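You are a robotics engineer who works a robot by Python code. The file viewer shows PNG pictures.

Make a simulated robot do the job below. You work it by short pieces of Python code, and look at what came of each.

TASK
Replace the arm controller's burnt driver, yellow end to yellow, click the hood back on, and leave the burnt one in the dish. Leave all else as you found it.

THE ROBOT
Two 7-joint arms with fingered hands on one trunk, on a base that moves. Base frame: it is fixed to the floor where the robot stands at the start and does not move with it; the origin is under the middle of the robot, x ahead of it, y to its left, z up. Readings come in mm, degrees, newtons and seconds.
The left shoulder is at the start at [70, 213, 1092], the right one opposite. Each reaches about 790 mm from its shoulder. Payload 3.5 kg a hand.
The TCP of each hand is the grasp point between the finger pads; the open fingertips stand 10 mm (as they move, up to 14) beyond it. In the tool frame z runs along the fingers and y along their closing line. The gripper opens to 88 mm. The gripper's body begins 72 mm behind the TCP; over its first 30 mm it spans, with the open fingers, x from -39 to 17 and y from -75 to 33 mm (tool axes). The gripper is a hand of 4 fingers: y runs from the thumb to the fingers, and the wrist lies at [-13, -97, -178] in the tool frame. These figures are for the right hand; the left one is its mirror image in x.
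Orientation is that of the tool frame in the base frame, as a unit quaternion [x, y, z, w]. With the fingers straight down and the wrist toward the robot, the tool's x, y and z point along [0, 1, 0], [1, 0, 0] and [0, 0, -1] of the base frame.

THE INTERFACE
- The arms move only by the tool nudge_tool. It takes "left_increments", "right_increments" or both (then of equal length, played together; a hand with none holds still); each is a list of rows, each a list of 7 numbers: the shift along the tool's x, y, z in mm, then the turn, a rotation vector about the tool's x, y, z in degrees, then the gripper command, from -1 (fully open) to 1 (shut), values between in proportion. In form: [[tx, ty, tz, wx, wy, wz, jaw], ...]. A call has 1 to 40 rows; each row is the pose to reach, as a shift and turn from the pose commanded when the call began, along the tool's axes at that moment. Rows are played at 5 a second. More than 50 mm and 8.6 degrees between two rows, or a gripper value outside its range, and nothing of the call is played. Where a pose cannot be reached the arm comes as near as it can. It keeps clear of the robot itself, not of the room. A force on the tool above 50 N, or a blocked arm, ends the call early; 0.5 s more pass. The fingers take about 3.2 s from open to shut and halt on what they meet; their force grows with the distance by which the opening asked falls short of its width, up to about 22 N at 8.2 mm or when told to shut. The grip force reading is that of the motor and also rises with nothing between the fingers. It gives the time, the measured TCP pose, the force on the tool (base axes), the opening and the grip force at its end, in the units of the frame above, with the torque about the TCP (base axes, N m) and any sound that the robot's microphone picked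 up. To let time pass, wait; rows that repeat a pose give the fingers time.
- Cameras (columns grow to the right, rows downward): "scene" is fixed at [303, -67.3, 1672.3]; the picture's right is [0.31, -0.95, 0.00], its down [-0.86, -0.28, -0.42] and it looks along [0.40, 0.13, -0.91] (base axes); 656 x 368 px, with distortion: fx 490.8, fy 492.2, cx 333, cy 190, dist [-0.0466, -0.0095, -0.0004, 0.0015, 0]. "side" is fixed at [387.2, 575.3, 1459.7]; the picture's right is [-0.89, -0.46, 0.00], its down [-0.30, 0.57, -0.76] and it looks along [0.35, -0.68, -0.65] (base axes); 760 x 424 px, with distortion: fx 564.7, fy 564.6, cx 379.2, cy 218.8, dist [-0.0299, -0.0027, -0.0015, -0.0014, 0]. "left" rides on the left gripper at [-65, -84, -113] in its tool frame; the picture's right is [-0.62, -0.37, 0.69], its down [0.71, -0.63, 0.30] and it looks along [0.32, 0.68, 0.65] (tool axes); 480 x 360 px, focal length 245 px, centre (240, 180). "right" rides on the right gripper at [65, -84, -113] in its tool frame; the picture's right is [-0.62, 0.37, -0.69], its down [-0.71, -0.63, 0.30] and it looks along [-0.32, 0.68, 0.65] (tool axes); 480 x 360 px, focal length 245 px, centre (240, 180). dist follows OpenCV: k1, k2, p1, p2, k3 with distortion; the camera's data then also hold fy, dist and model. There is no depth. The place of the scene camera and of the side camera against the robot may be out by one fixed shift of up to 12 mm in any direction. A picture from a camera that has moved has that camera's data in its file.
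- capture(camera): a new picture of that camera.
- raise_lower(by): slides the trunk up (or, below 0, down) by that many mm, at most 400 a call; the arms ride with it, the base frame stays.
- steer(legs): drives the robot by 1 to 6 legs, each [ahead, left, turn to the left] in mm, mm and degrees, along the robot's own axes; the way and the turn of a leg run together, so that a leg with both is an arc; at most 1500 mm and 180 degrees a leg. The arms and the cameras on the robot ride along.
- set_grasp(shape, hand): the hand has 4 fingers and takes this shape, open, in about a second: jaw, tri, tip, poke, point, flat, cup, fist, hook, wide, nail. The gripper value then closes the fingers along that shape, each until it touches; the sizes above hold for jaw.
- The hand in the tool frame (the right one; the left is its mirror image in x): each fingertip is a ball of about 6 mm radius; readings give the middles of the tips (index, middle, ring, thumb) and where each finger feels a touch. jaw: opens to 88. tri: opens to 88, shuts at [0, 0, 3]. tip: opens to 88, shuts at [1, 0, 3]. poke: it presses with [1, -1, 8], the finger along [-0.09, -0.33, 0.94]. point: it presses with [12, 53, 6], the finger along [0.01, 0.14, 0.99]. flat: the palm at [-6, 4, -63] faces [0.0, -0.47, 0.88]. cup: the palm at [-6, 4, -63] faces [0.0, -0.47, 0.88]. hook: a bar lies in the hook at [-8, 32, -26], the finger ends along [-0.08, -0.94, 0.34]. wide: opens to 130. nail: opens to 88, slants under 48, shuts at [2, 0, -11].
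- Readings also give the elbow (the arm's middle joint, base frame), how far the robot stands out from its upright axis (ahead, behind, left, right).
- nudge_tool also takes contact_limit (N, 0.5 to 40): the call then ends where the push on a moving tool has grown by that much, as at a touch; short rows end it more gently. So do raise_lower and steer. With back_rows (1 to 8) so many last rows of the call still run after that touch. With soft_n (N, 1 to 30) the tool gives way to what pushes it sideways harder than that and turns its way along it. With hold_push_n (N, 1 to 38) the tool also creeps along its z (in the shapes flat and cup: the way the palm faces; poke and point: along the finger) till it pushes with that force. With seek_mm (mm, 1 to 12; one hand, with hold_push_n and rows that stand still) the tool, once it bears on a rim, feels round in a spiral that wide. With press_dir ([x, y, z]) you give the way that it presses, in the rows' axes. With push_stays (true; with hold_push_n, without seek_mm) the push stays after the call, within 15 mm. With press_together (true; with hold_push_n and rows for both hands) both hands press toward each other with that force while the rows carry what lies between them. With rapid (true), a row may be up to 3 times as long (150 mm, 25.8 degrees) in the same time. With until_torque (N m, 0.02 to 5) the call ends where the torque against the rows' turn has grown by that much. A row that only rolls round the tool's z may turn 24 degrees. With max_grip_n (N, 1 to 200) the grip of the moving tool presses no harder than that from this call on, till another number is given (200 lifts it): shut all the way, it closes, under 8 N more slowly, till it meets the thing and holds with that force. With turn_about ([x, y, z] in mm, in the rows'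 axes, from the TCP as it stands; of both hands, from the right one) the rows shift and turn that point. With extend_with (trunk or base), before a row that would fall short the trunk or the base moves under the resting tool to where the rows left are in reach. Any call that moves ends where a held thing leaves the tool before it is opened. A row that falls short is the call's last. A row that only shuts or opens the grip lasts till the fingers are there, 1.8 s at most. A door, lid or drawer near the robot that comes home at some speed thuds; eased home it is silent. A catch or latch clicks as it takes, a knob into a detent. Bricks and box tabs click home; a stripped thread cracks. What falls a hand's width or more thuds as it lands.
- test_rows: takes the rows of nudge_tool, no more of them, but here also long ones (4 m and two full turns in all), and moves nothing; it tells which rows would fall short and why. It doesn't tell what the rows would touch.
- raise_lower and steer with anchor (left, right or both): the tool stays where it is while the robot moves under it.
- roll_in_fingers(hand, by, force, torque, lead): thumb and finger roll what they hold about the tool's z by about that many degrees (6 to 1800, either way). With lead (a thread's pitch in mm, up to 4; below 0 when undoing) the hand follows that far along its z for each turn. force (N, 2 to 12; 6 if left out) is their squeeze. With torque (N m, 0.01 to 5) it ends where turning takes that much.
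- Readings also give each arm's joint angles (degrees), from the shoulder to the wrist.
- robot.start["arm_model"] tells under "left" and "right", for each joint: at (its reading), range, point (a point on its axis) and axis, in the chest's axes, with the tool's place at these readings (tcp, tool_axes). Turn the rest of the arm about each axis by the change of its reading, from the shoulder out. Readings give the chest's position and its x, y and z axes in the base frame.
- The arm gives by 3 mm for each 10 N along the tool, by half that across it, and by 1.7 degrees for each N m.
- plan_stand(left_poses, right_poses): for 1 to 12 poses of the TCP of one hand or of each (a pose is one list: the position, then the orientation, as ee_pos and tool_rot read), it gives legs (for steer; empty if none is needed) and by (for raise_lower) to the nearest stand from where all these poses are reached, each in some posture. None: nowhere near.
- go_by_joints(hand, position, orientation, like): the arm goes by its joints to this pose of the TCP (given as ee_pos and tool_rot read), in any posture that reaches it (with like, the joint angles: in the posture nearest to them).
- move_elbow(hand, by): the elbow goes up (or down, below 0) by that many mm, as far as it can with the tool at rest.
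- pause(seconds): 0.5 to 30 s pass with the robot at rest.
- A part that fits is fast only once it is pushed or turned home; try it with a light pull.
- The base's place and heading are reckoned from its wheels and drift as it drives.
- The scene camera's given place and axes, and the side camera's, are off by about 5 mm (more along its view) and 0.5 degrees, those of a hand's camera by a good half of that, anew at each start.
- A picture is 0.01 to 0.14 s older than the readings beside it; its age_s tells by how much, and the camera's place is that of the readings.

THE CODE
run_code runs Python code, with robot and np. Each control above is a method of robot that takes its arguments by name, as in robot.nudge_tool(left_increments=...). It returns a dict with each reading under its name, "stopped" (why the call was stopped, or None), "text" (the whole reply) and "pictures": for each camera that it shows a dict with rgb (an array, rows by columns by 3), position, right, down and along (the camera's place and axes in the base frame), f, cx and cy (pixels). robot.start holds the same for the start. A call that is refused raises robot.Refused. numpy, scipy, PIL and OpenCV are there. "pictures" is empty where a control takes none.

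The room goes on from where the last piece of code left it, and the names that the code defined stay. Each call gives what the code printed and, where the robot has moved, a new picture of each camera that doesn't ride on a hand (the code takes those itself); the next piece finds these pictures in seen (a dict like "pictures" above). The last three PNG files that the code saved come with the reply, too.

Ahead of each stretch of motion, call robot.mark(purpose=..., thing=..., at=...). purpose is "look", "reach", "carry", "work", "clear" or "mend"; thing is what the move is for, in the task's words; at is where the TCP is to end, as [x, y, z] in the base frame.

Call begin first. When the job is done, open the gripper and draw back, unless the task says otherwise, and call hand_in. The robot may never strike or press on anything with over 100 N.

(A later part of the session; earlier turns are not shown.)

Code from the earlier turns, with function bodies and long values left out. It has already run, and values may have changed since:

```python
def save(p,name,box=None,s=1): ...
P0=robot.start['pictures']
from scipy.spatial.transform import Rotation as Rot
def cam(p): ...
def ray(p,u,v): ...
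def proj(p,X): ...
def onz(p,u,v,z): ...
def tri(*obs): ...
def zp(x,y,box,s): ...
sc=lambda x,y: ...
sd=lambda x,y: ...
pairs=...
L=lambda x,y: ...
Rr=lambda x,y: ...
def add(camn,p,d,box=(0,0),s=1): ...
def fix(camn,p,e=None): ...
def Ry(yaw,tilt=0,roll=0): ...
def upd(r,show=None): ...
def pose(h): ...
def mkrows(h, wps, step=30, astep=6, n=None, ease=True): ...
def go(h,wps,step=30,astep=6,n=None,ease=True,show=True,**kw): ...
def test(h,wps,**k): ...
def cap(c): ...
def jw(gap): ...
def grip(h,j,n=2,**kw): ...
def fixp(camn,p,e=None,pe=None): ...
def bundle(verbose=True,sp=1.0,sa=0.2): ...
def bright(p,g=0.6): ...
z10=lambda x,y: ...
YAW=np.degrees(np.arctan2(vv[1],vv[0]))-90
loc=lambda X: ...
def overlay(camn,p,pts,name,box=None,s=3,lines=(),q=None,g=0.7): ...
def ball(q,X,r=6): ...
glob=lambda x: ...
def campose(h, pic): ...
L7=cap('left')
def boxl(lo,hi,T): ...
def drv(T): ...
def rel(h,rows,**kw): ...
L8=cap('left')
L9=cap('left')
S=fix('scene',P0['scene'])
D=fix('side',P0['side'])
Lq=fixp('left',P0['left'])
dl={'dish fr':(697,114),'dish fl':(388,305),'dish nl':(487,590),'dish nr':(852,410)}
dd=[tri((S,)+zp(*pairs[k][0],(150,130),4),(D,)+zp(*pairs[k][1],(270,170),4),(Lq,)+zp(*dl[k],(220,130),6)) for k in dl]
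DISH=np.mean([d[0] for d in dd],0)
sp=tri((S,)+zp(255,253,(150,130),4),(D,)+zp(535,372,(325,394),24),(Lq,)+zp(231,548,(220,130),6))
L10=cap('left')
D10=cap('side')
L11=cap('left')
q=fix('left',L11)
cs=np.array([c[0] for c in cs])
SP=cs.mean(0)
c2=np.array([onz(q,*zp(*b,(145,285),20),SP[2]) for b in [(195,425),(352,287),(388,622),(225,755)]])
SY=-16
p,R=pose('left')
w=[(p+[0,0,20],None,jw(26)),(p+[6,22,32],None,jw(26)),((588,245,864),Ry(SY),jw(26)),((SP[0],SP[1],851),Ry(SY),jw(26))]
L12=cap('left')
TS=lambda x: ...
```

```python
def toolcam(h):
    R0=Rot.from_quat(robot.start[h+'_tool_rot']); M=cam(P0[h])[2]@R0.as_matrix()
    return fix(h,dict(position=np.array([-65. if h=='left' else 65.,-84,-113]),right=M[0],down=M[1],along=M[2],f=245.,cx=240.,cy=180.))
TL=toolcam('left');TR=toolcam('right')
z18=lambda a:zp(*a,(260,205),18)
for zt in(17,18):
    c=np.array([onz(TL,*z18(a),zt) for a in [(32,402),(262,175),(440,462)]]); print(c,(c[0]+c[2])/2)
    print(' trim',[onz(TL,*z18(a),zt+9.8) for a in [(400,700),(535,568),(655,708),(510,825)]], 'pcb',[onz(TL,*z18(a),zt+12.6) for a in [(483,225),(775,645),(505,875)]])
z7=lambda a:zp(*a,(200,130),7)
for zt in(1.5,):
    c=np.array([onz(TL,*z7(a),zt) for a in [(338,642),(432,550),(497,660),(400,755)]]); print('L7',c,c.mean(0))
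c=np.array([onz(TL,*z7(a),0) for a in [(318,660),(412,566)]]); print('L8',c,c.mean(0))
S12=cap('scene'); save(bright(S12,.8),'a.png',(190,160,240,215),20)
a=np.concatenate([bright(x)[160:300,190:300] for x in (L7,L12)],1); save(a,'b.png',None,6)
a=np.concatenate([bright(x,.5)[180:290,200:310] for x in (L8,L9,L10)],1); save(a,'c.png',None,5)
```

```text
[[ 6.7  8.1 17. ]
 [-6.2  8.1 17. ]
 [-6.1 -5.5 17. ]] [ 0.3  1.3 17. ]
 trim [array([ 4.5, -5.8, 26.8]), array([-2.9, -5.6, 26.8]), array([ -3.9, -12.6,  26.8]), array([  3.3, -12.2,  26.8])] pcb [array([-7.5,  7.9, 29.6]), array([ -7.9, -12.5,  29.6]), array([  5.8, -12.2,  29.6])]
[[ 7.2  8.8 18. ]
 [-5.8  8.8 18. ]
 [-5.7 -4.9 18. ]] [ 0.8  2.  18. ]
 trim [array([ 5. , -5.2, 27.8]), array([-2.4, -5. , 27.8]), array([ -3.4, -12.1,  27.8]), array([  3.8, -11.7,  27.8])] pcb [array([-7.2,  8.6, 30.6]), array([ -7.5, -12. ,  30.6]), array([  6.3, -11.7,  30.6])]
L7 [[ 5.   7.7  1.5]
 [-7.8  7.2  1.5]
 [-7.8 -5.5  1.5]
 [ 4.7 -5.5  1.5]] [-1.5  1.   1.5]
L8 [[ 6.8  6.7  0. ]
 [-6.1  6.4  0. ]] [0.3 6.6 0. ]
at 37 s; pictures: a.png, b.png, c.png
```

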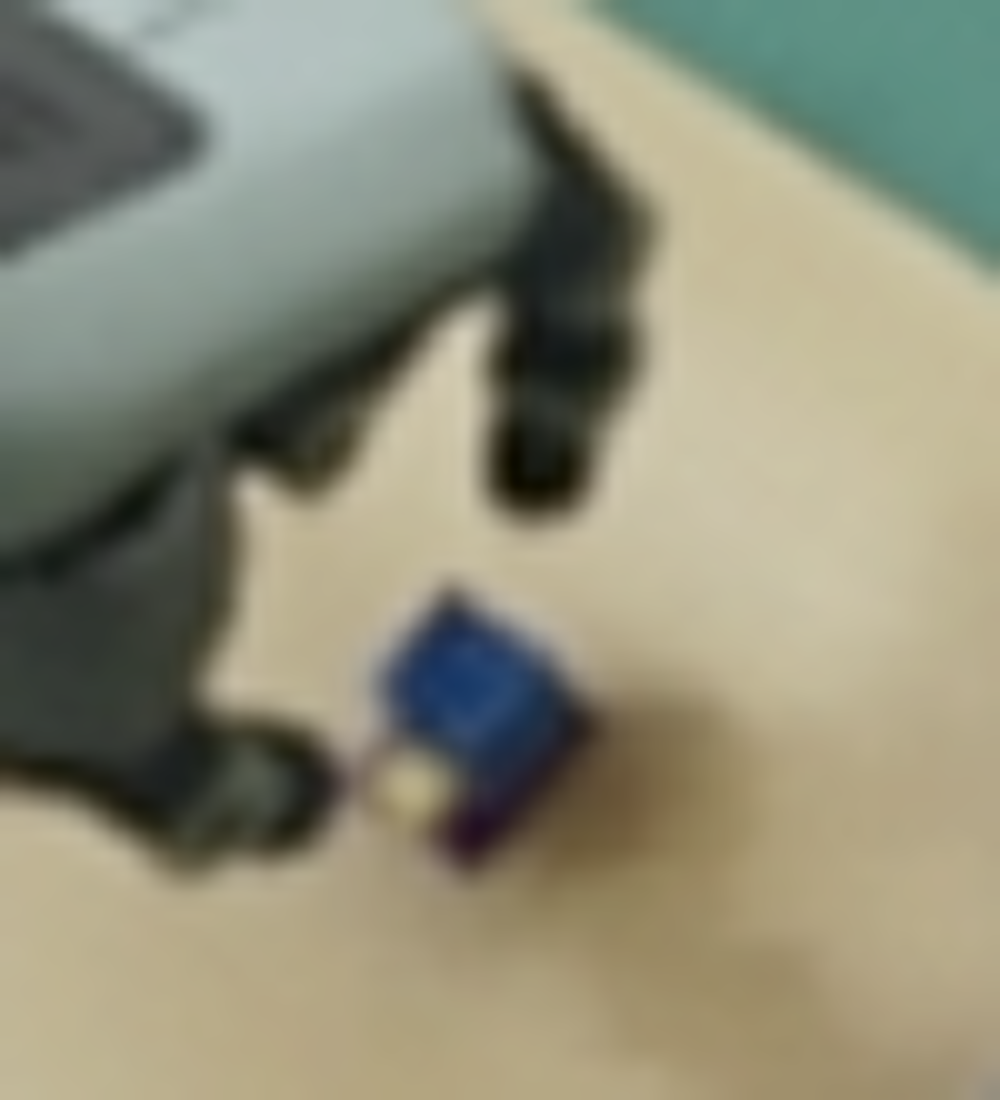

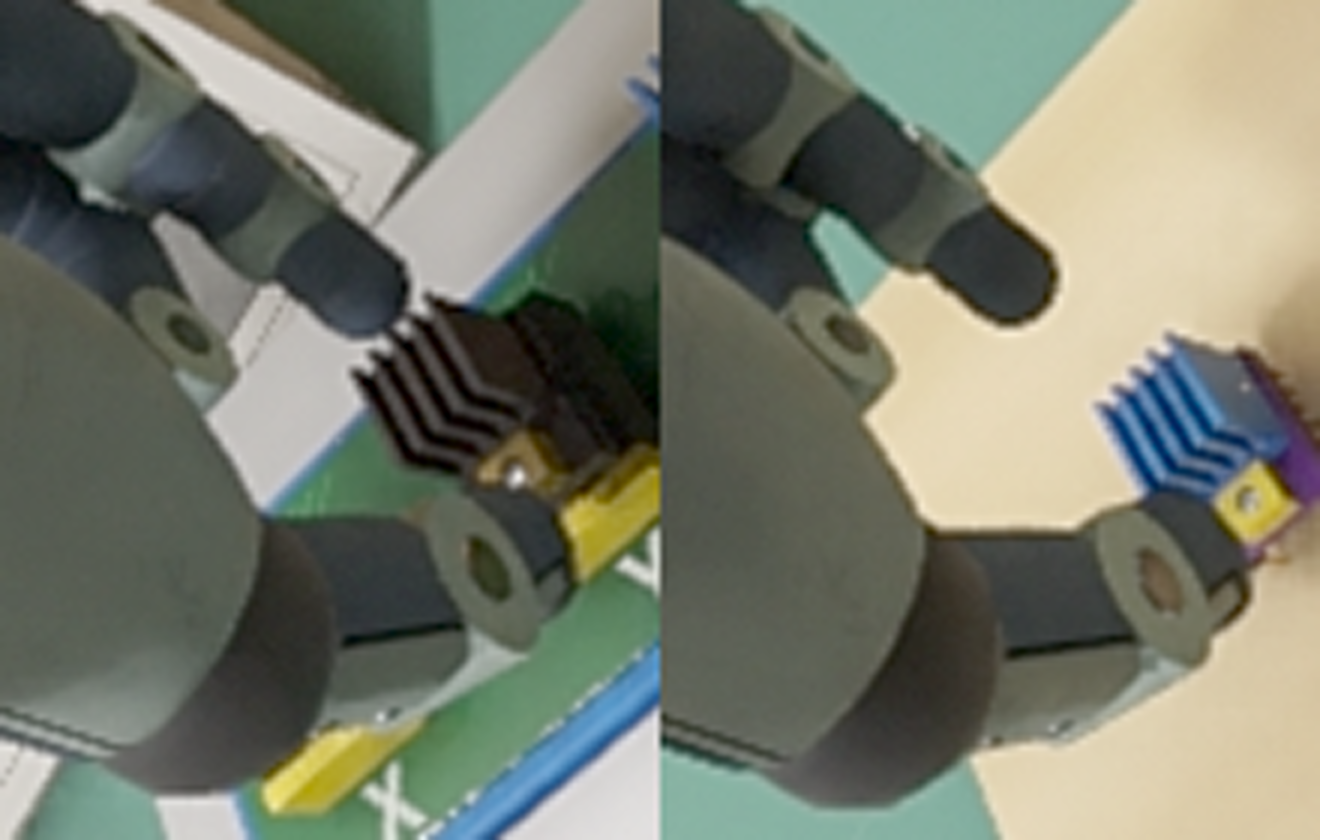

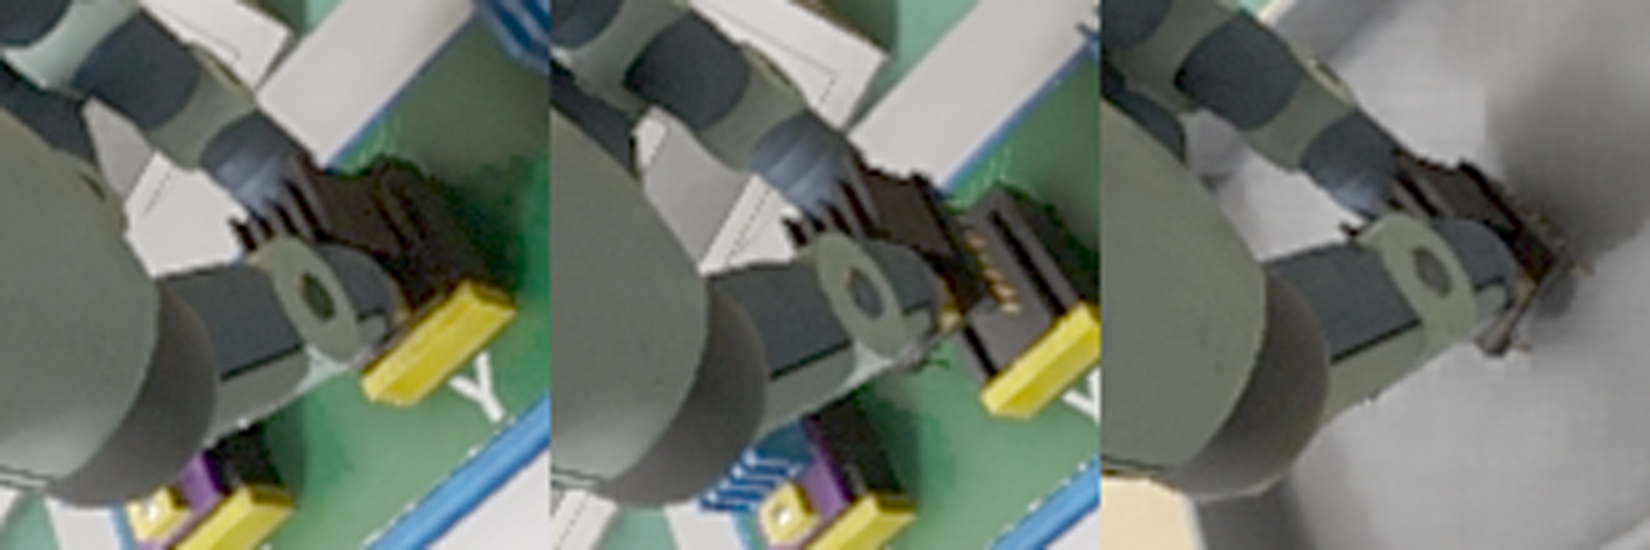

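```python
r=rel('left',[[0.5,0.7,4,0,0,0,jw(21)],[1.0,1.4,9,0,0,0,jw(21)],[1.1,1.6,13.5,0,0,0,jw(21)],[1.1,1.6,17,0,0,0,jw(21)]],contact_limit=3)
L13=cap('left'); print(campose('left',L13)[0])
TT=lambda x:np.array([[0,1,0],[1,0,0],[0,0,-1.]]).dot((np.array(x)-[3.15,0,33.6]).T).T
overlay('left',L13,[],'a.png',(230,190,310,270),14,drv(lambda x:TT(x)+[-.6,0,.3]),q=TL)
save(bright(L13,.8),'b.png',(230,190,310,270),14)
S13=cap('scene'); save(bright(S13,.8),'c.png',(190,160,240,215),20)
```

```text
stopped: None | t 37.9
   left_ee_pos [594.2, 264.5, 832.2]
   left_tool_rot [0.799, 0.602, 0.002, 0.001]
   left_contact_force [0.4, -0.7, 0.7]
   left_torque [0.05, -0.01, -0.01]
   left_finger_gap 20.3
   left_grip_force 0.1
   left_shape tip
   left_fingertips [[0.5, 16.0, 3.2], [6.7, -2.4, -40.1], [21.1, -5.5, -45.9], [0.3, -16.7, 2.9]]
[593.7 263.4 834. ]
at 38 s; pictures: scene, side, a.png, b.png, c.png
```

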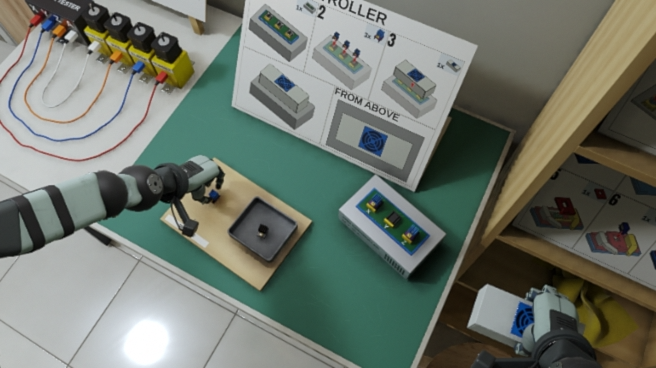

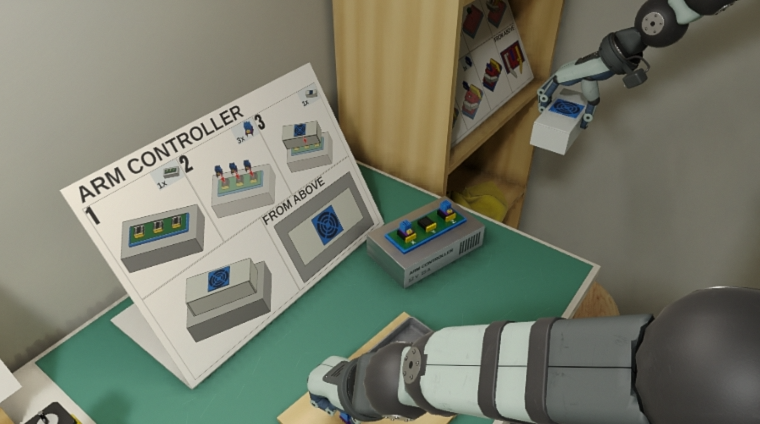

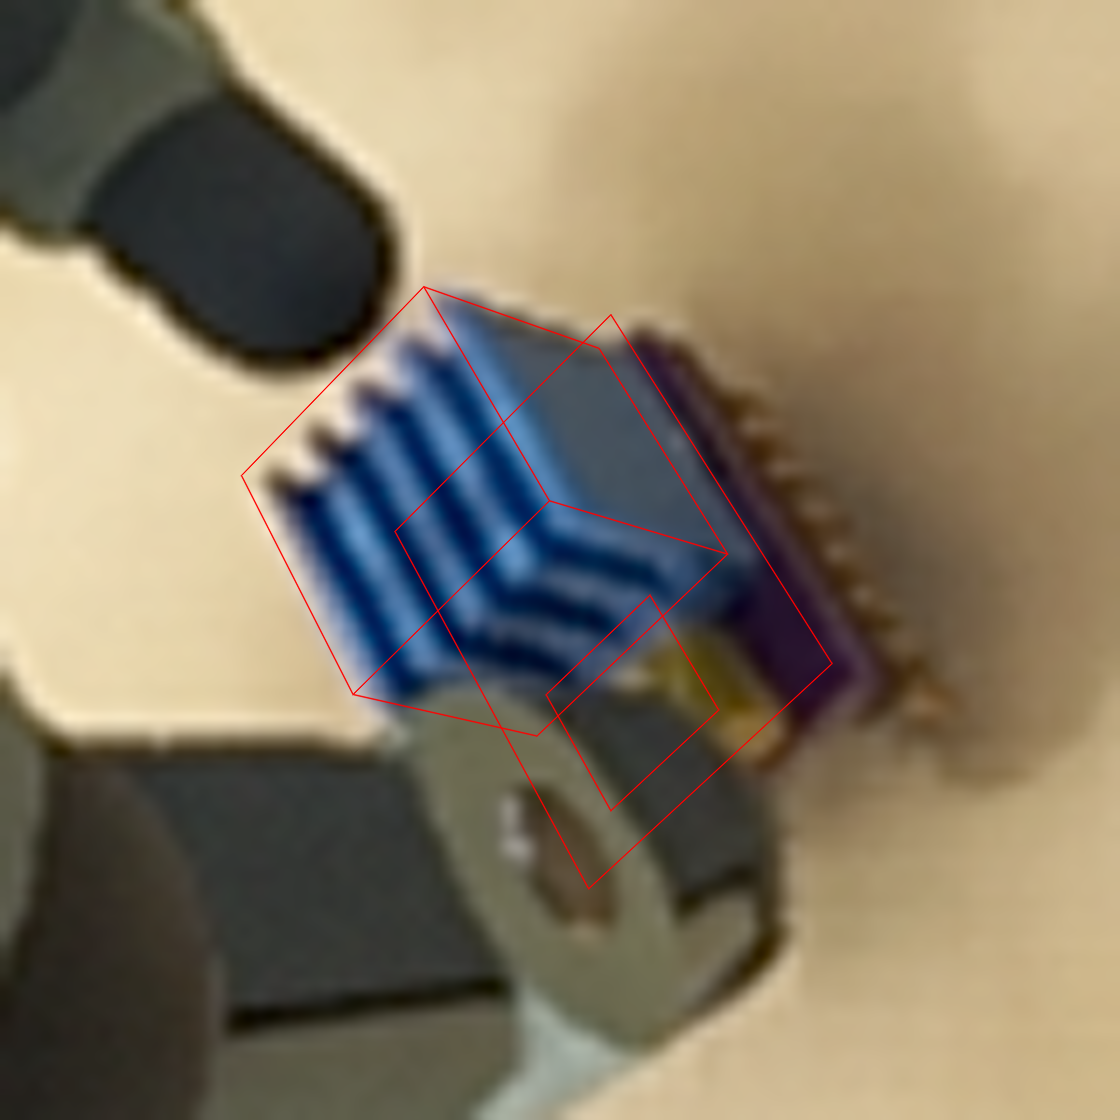

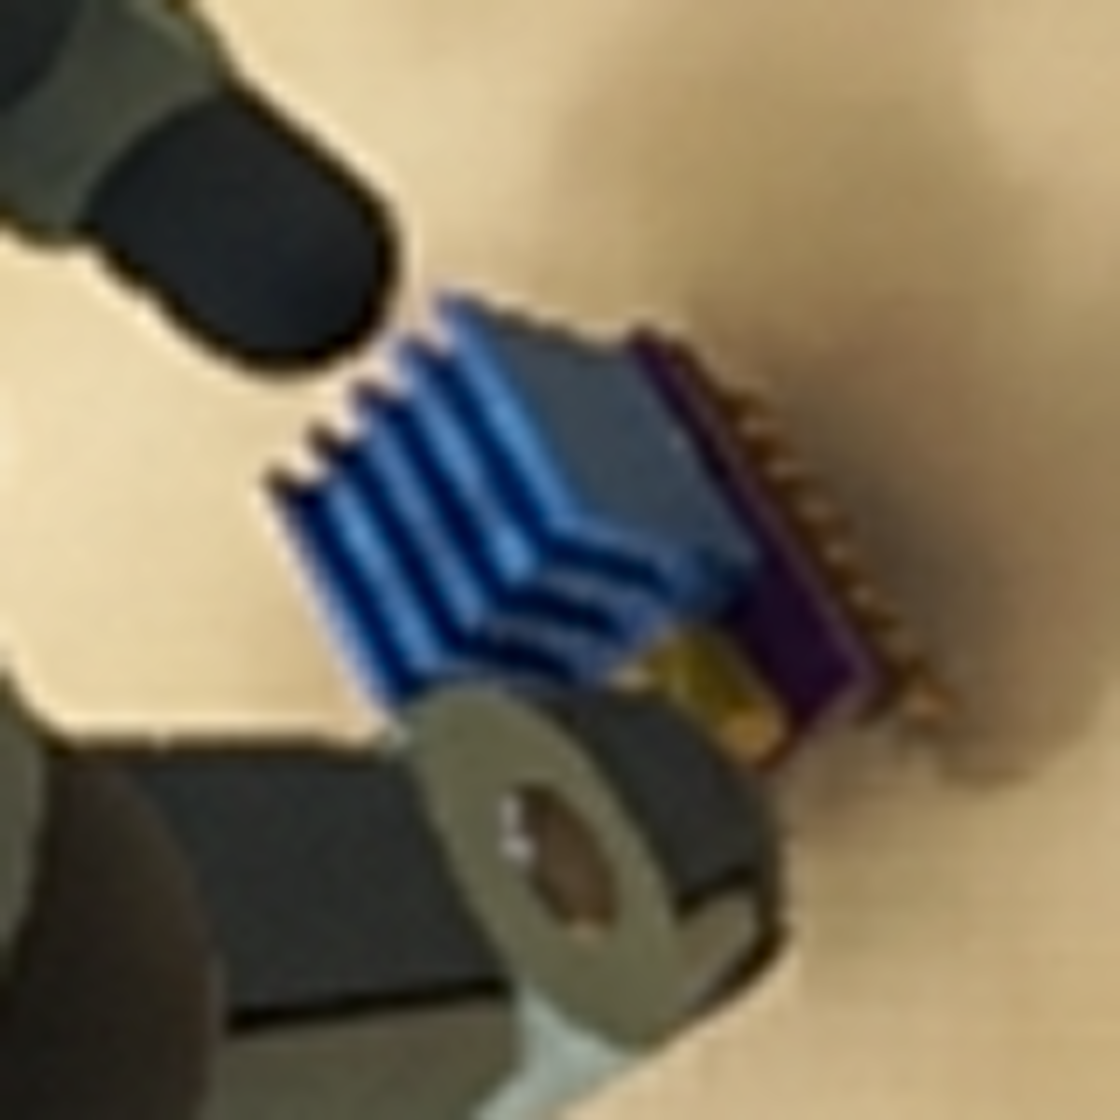

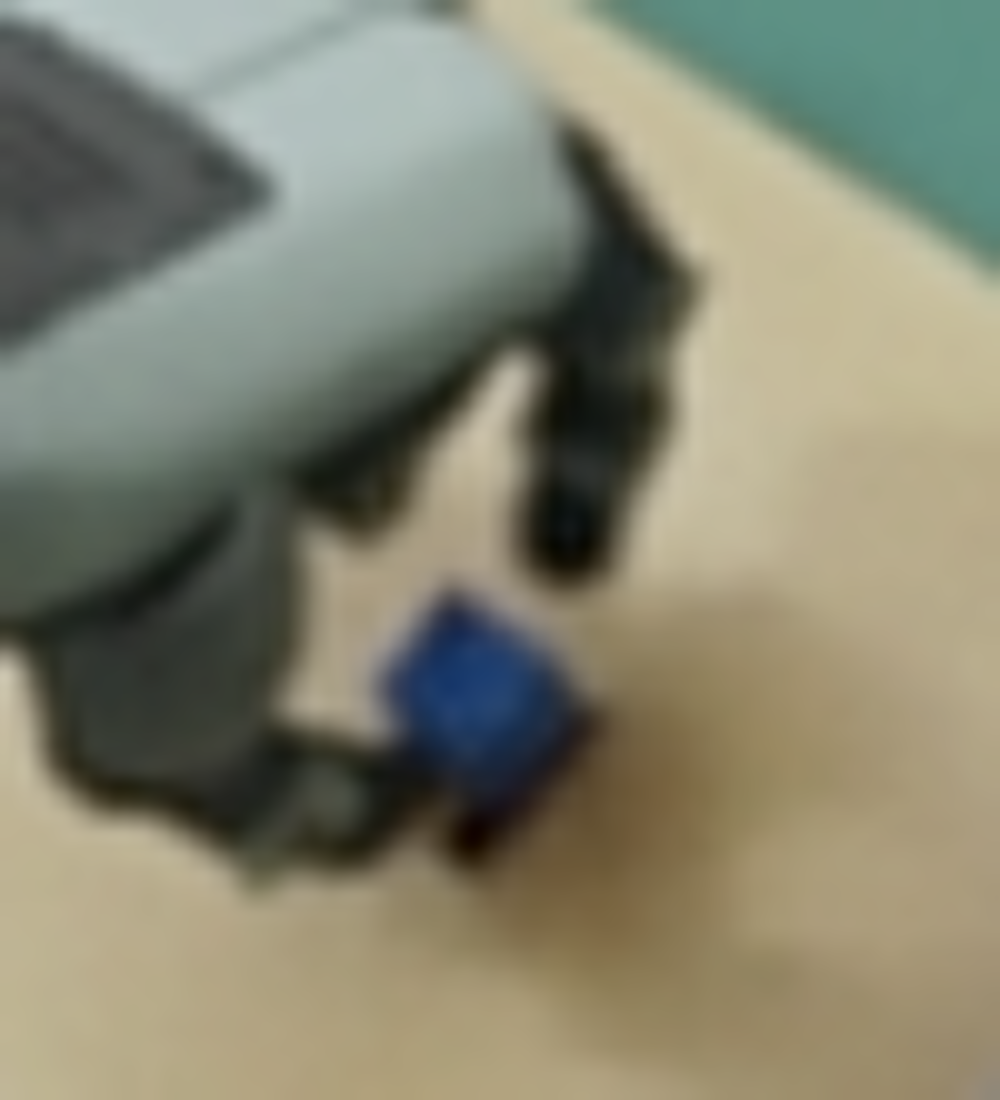

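```python
p,R=pose('left')
hs=onz(S,*zp(460,675,(190,160),20),833)
for dz in (1.5,2.9,4):
    ix=onz(S,*zp(567,537,(190,160),20),833-dz)
    a=R.inv().apply(ix-hs)
    z14=lambda a:zp(*a,(230,190),14)
    it=onz(TL,*z14((283,263)),3.1); h=onz(TL,*z14((416,494)),3.1-dz)
    print(dz,'scene',a,'hand',it-h,it,h)
```

```text
1.5 scene [ 1.5 17.1  1.6] hand [ 1.  15.5  1.5] [ 0.1 15.1  3.1] [-0.9 -0.3  1.6]
2.9 scene [ 2.1 17.4  3. ] hand [ 1.8 16.5  2.9] [ 0.1 15.1  3.1] [-1.7 -1.3  0.2]
4 scene [ 2.7 17.7  4.1] hand [ 2.4 17.2  4. ] [ 0.1 15.1  3.1] [-2.3 -2.1 -0.9]
at 38 s; pictures: none, as the robot has not moved
```

```python
d=[-1.4,-1.1,-0.1,0,0,0]
r=rel('left',[d+[jw(21)],d+[1],d+[1]],max_grip_n=10)
L14=cap('left'); print(campose('left',L14)[0])
overlay('left',L14,[],'a.png',(230,190,310,270),14,drv(lambda x:TT(x)+[-.6,0,.3]),q=TL)
save(bright(L14,.7),'b.png',(230,190,310,270),14)
S14=cap('scene'); save(bright(S14,.8),'c.png',(190,160,240,215),20)
```

```text
stopped: None | t 39.8
   left_ee_pos [591.8, 263.6, 832.9]
   left_tool_rot [0.799, 0.602, 0.002, 0.001]
   left_contact_force [-0.1, -0.2, -0.3]
   left_mean force [0.14, 0.05, 0.08]
   left_torque [0.0, -0.01, 0.02]
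   left_finger_gap 8.1
   left_grip_force 10.2
   left_shape tip
   left_fingertips [[-2.0, 11.0, 3.0], [7.1, -2.4, -47.1], [20.9, -5.9, -51.9], [0.0, -10.2, 1.8]]
   left_touch [[-0.7, 6.4, 3.0], None, None, [-0.3, -7.3, 3.6]]
[591.7 264.2 834. ]
at 40 s; pictures: scene, side, a.png, b.png, c.png
```

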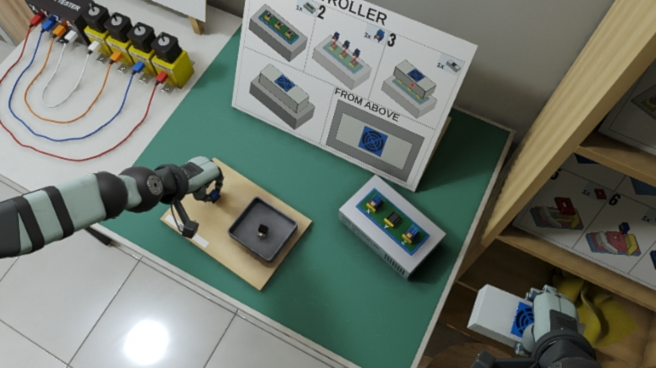

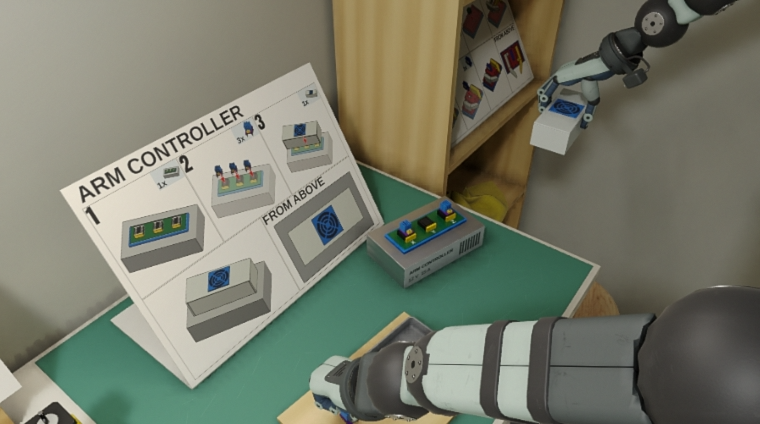

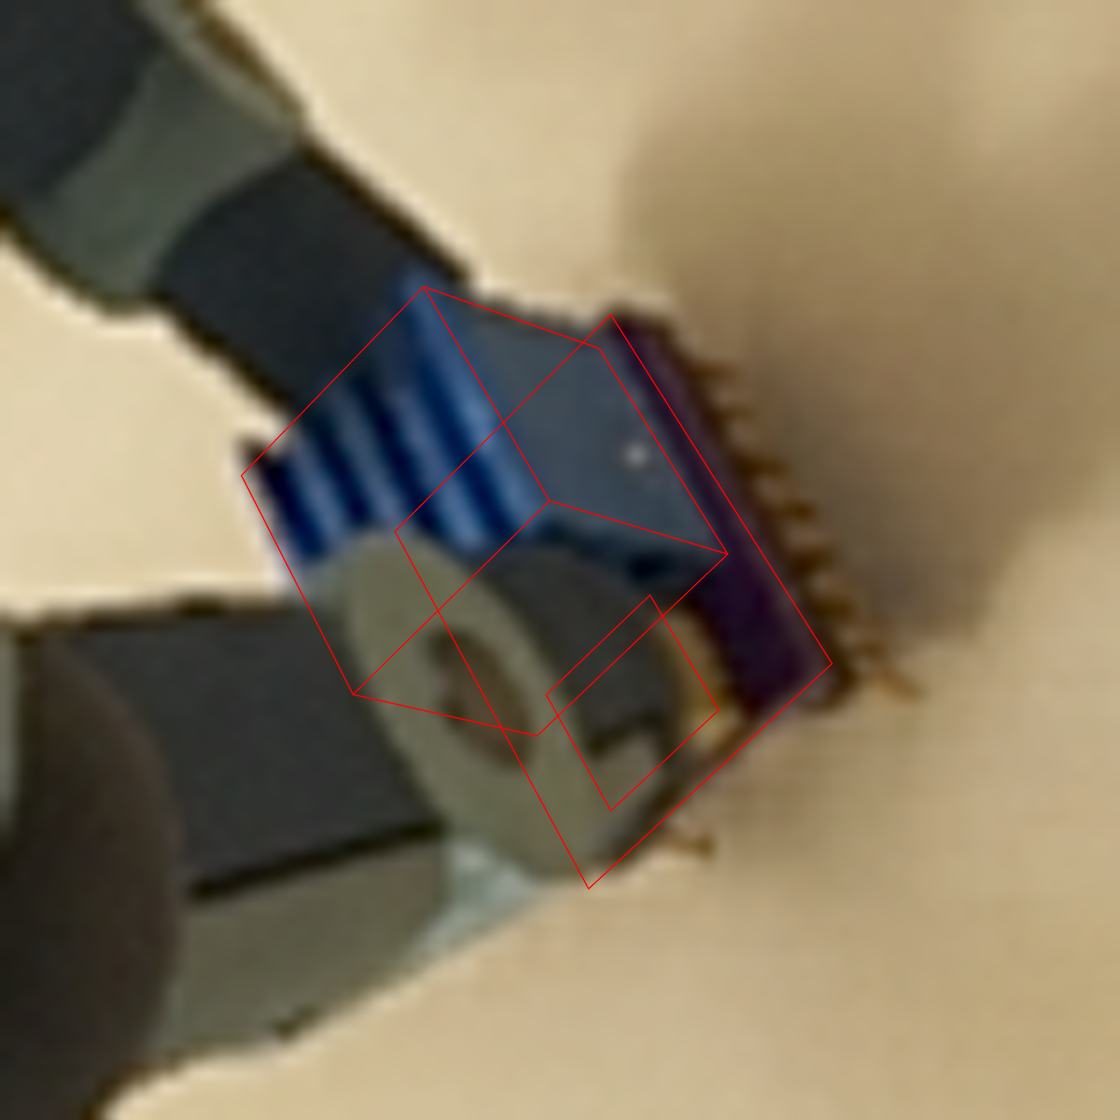

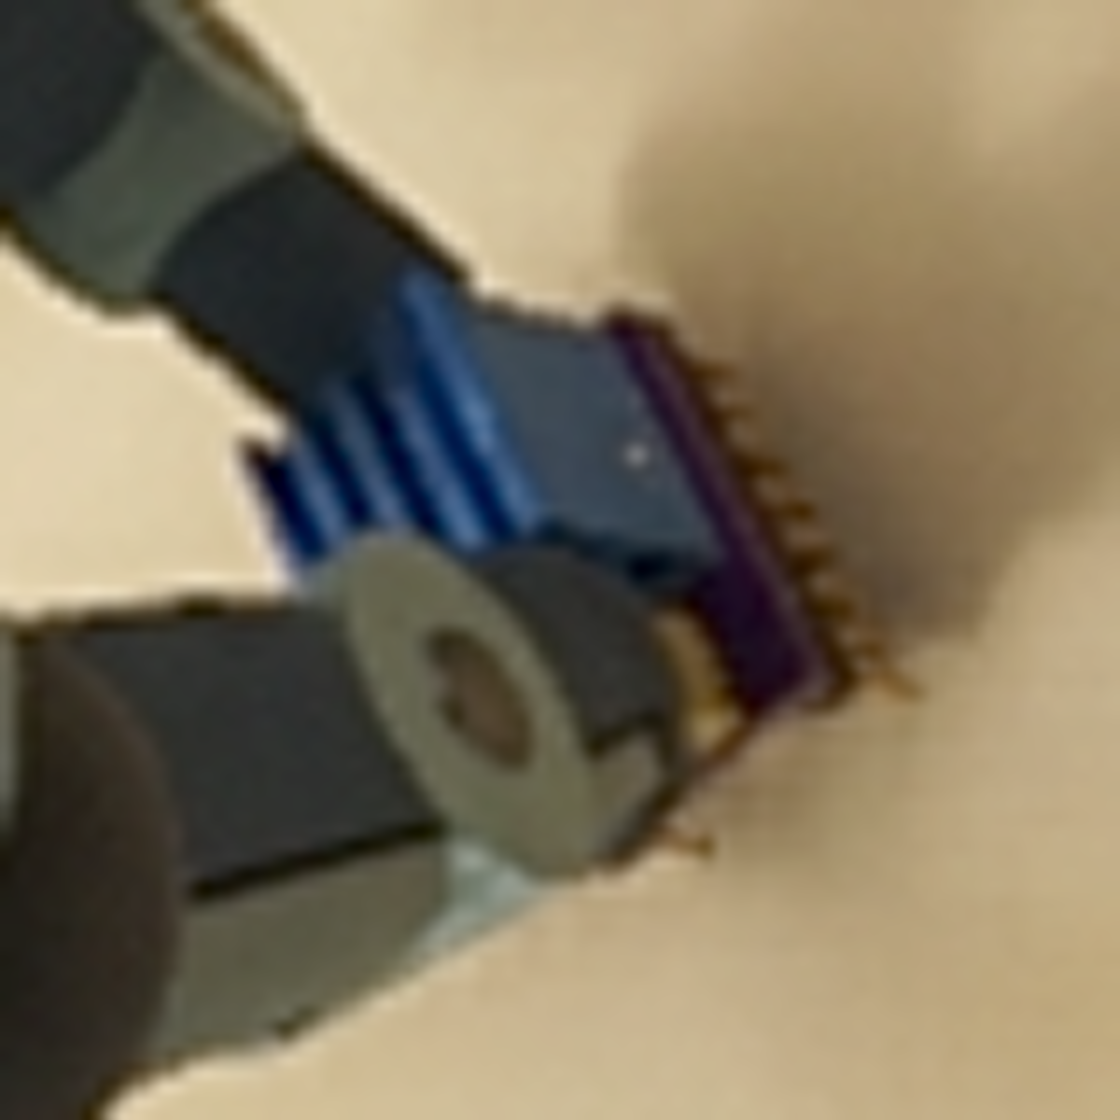

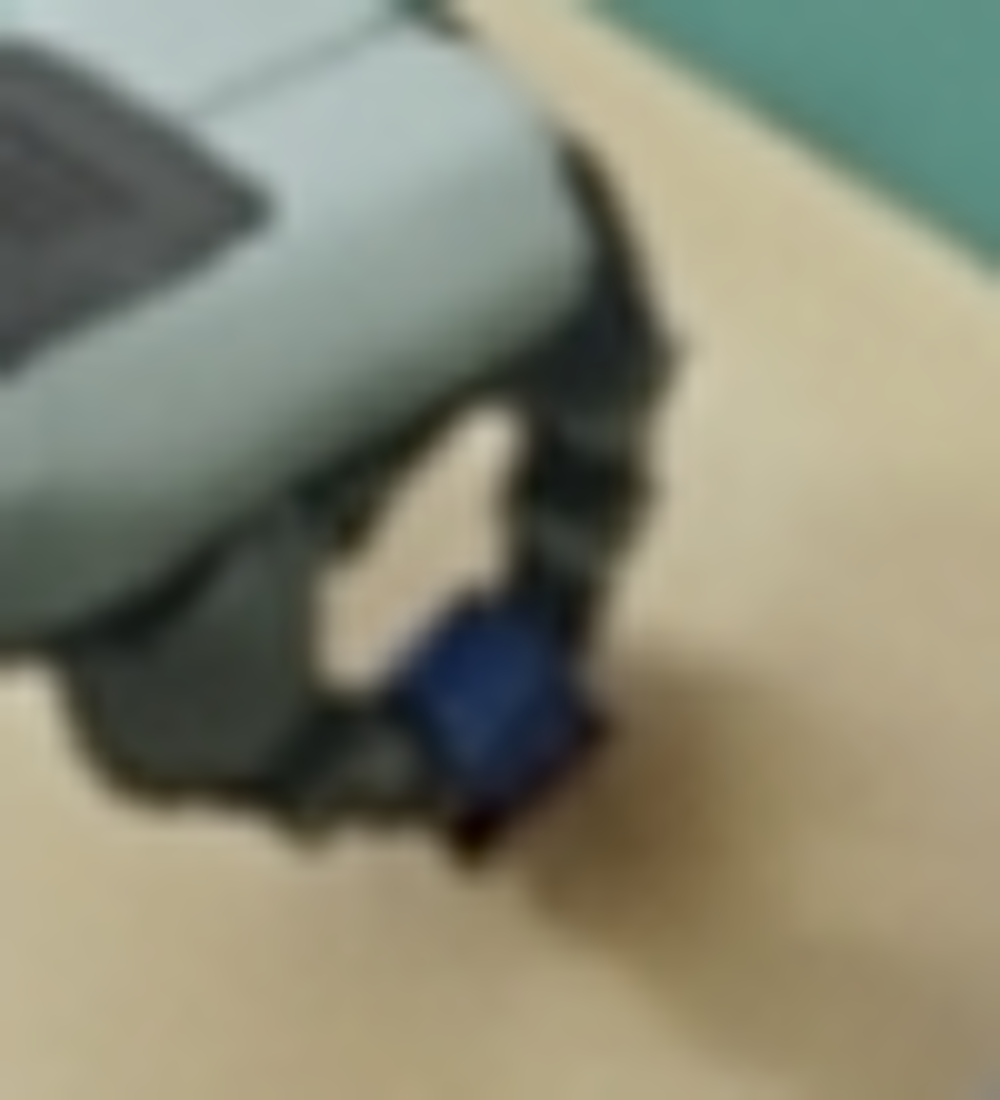

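```python
p,R=pose('left')
tg=glob([3.0,0.5,47.5])
w=[(p+[0,0,18],None,1),(p+[4,-30,58],None,1),((628,-15,930),Ry(-25),1),(tg+[0,0,17],Ry(YAW),1),(tg,Ry(YAW),1)]
robot.mark(purpose='carry',thing='spare driver',at=[float(x) for x in glob([3,0.5,40])])
r=go('left',w,step=25)
L15=cap('left'); print(loc(pose('left')[0]),loc(campose('left',L15)[0]))
save(bright(L15,.55),'a.png',(235,195,325,275),13)
save(bright(L15,.6),'b.png',(200,100,440,350),5)
D15=cap('side');save(bright(D15,.7),'c.png',(395,180,465,250),15)
```

```text
stopped: None | t 44.3
   left_ee_pos [636.5, -75.1, 899.4]
   left_tool_rot [0.85, 0.527, 0.001, 0.002]
   left_contact_force [0.8, -0.8, -0.3]
   left_torque [-0.03, 0.03, 0.0]
   left_finger_gap 8.7
   left_grip_force 9.9
   left_shape tip
   left_fingertips [[-0.2, 11.0, 3.4], [6.6, -2.5, -49.2], [21.2, -2.9, -54.9], [-1.8, -9.9, 3.8]]
   left_touch [[-1.0, 7.1, 2.3], None, None, [-0.6, -7.9, 5.2]]
[ 3.8 -2.4 50.5] [ 3.8 -1.2 51. ]
at 44 s; pictures: scene, side, a.png, b.png, c.png
```

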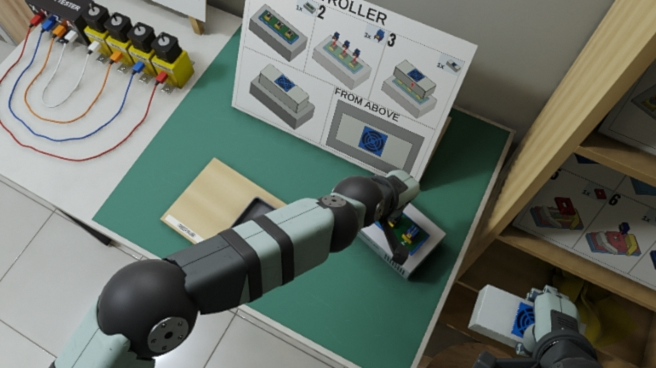

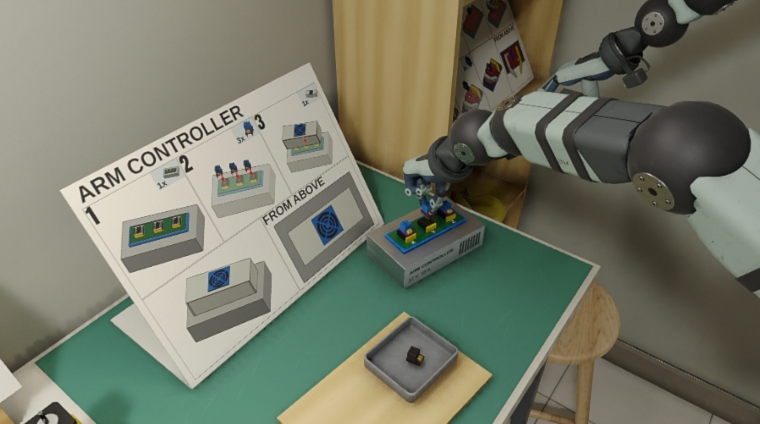

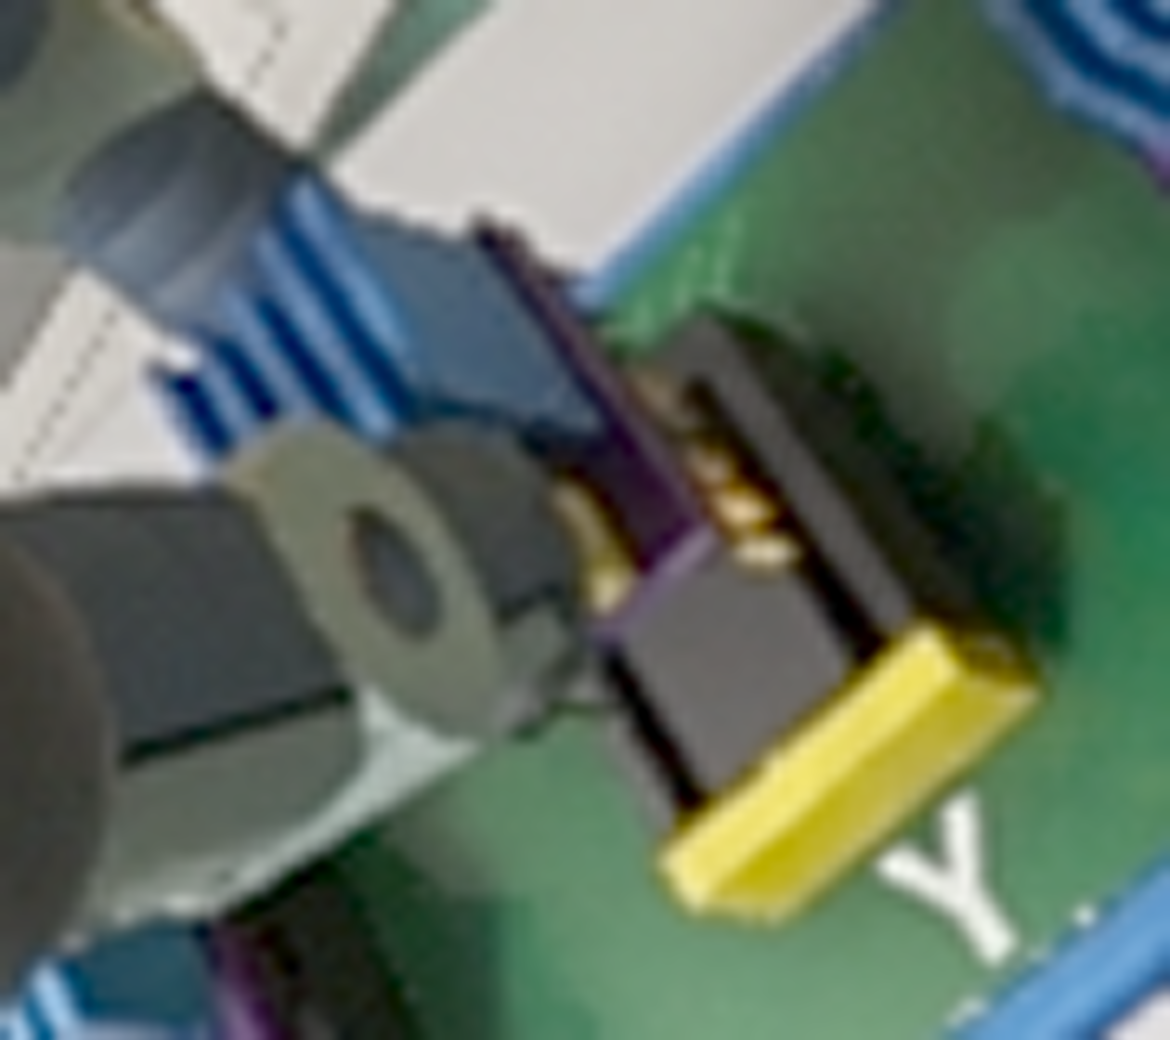

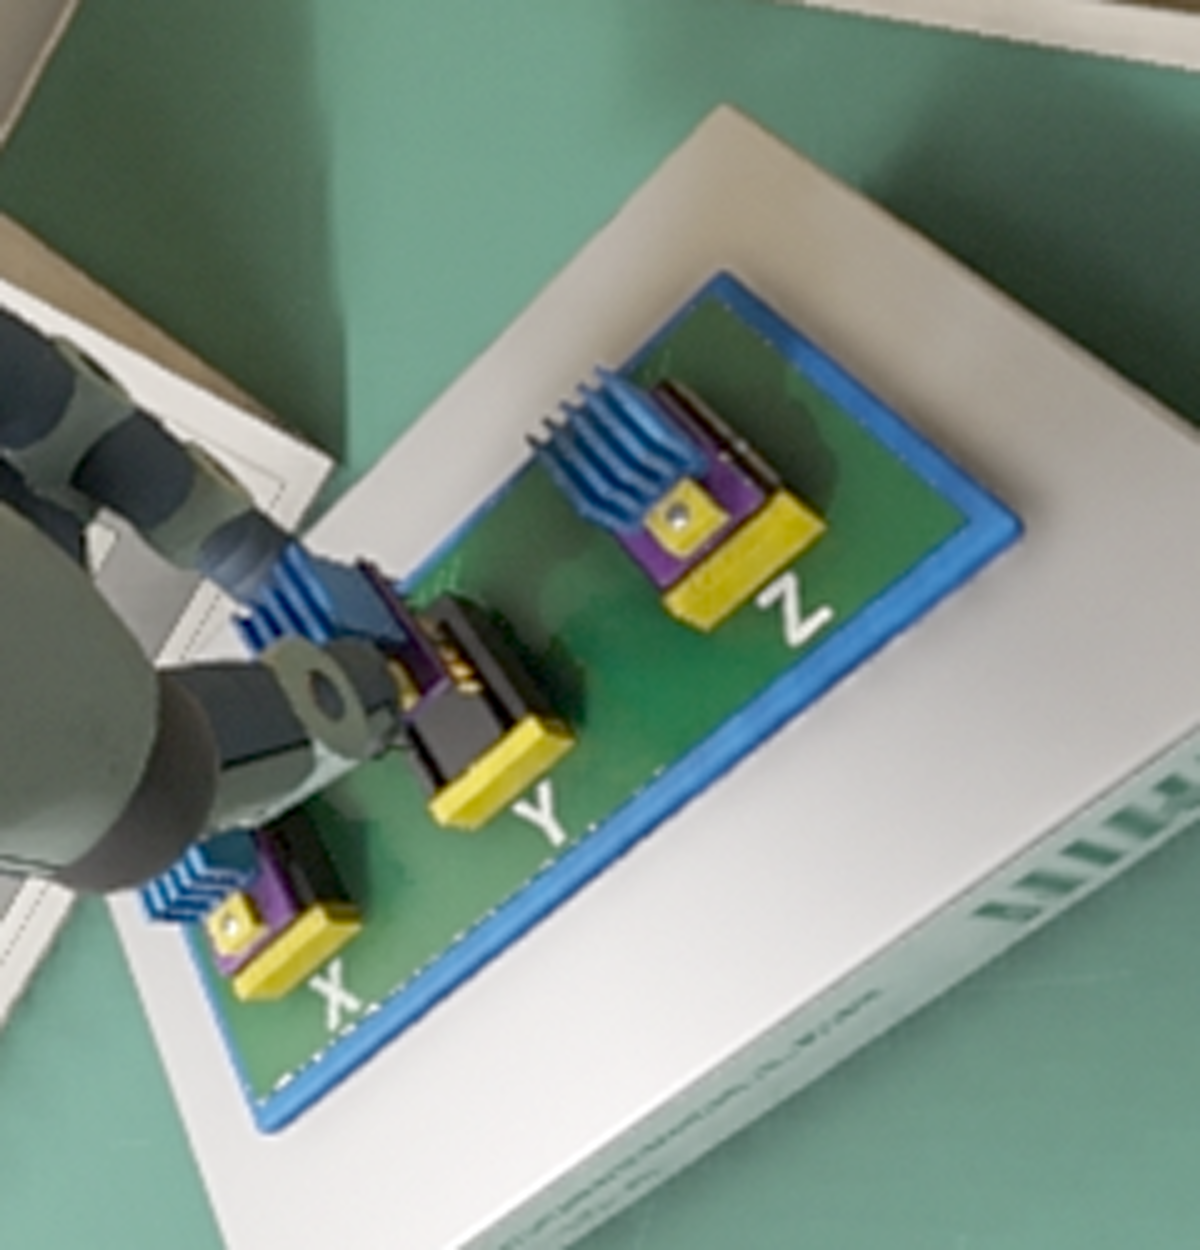

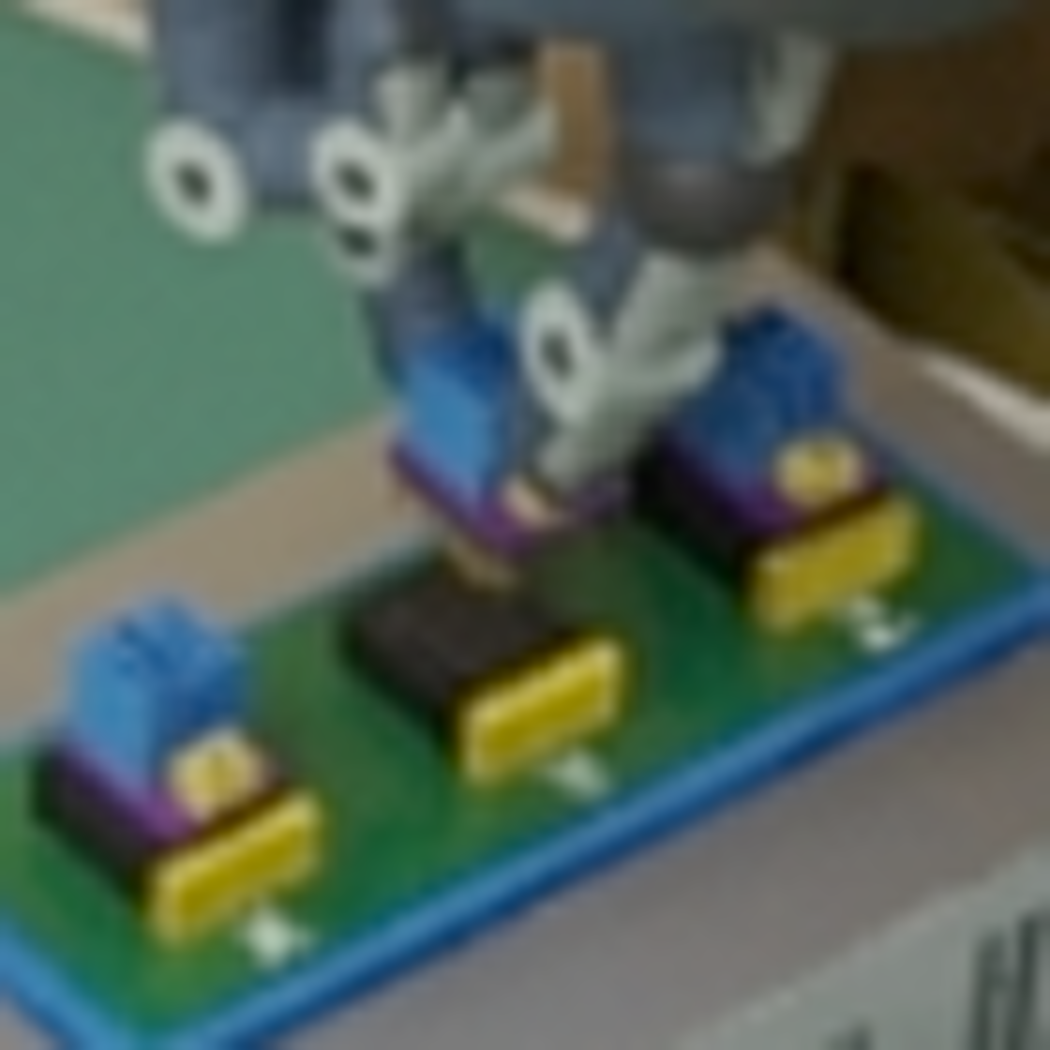

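```python
bx=(240,202,304,260)
save(bright(L13,.7),'a.png',bx,18)
save(bright(L15,.55),'b.png',bx,18)
save(bright(L9,.45),'c.png',bx,18)
```

```text
at 44 s; pictures: a.png, b.png, c.png
```

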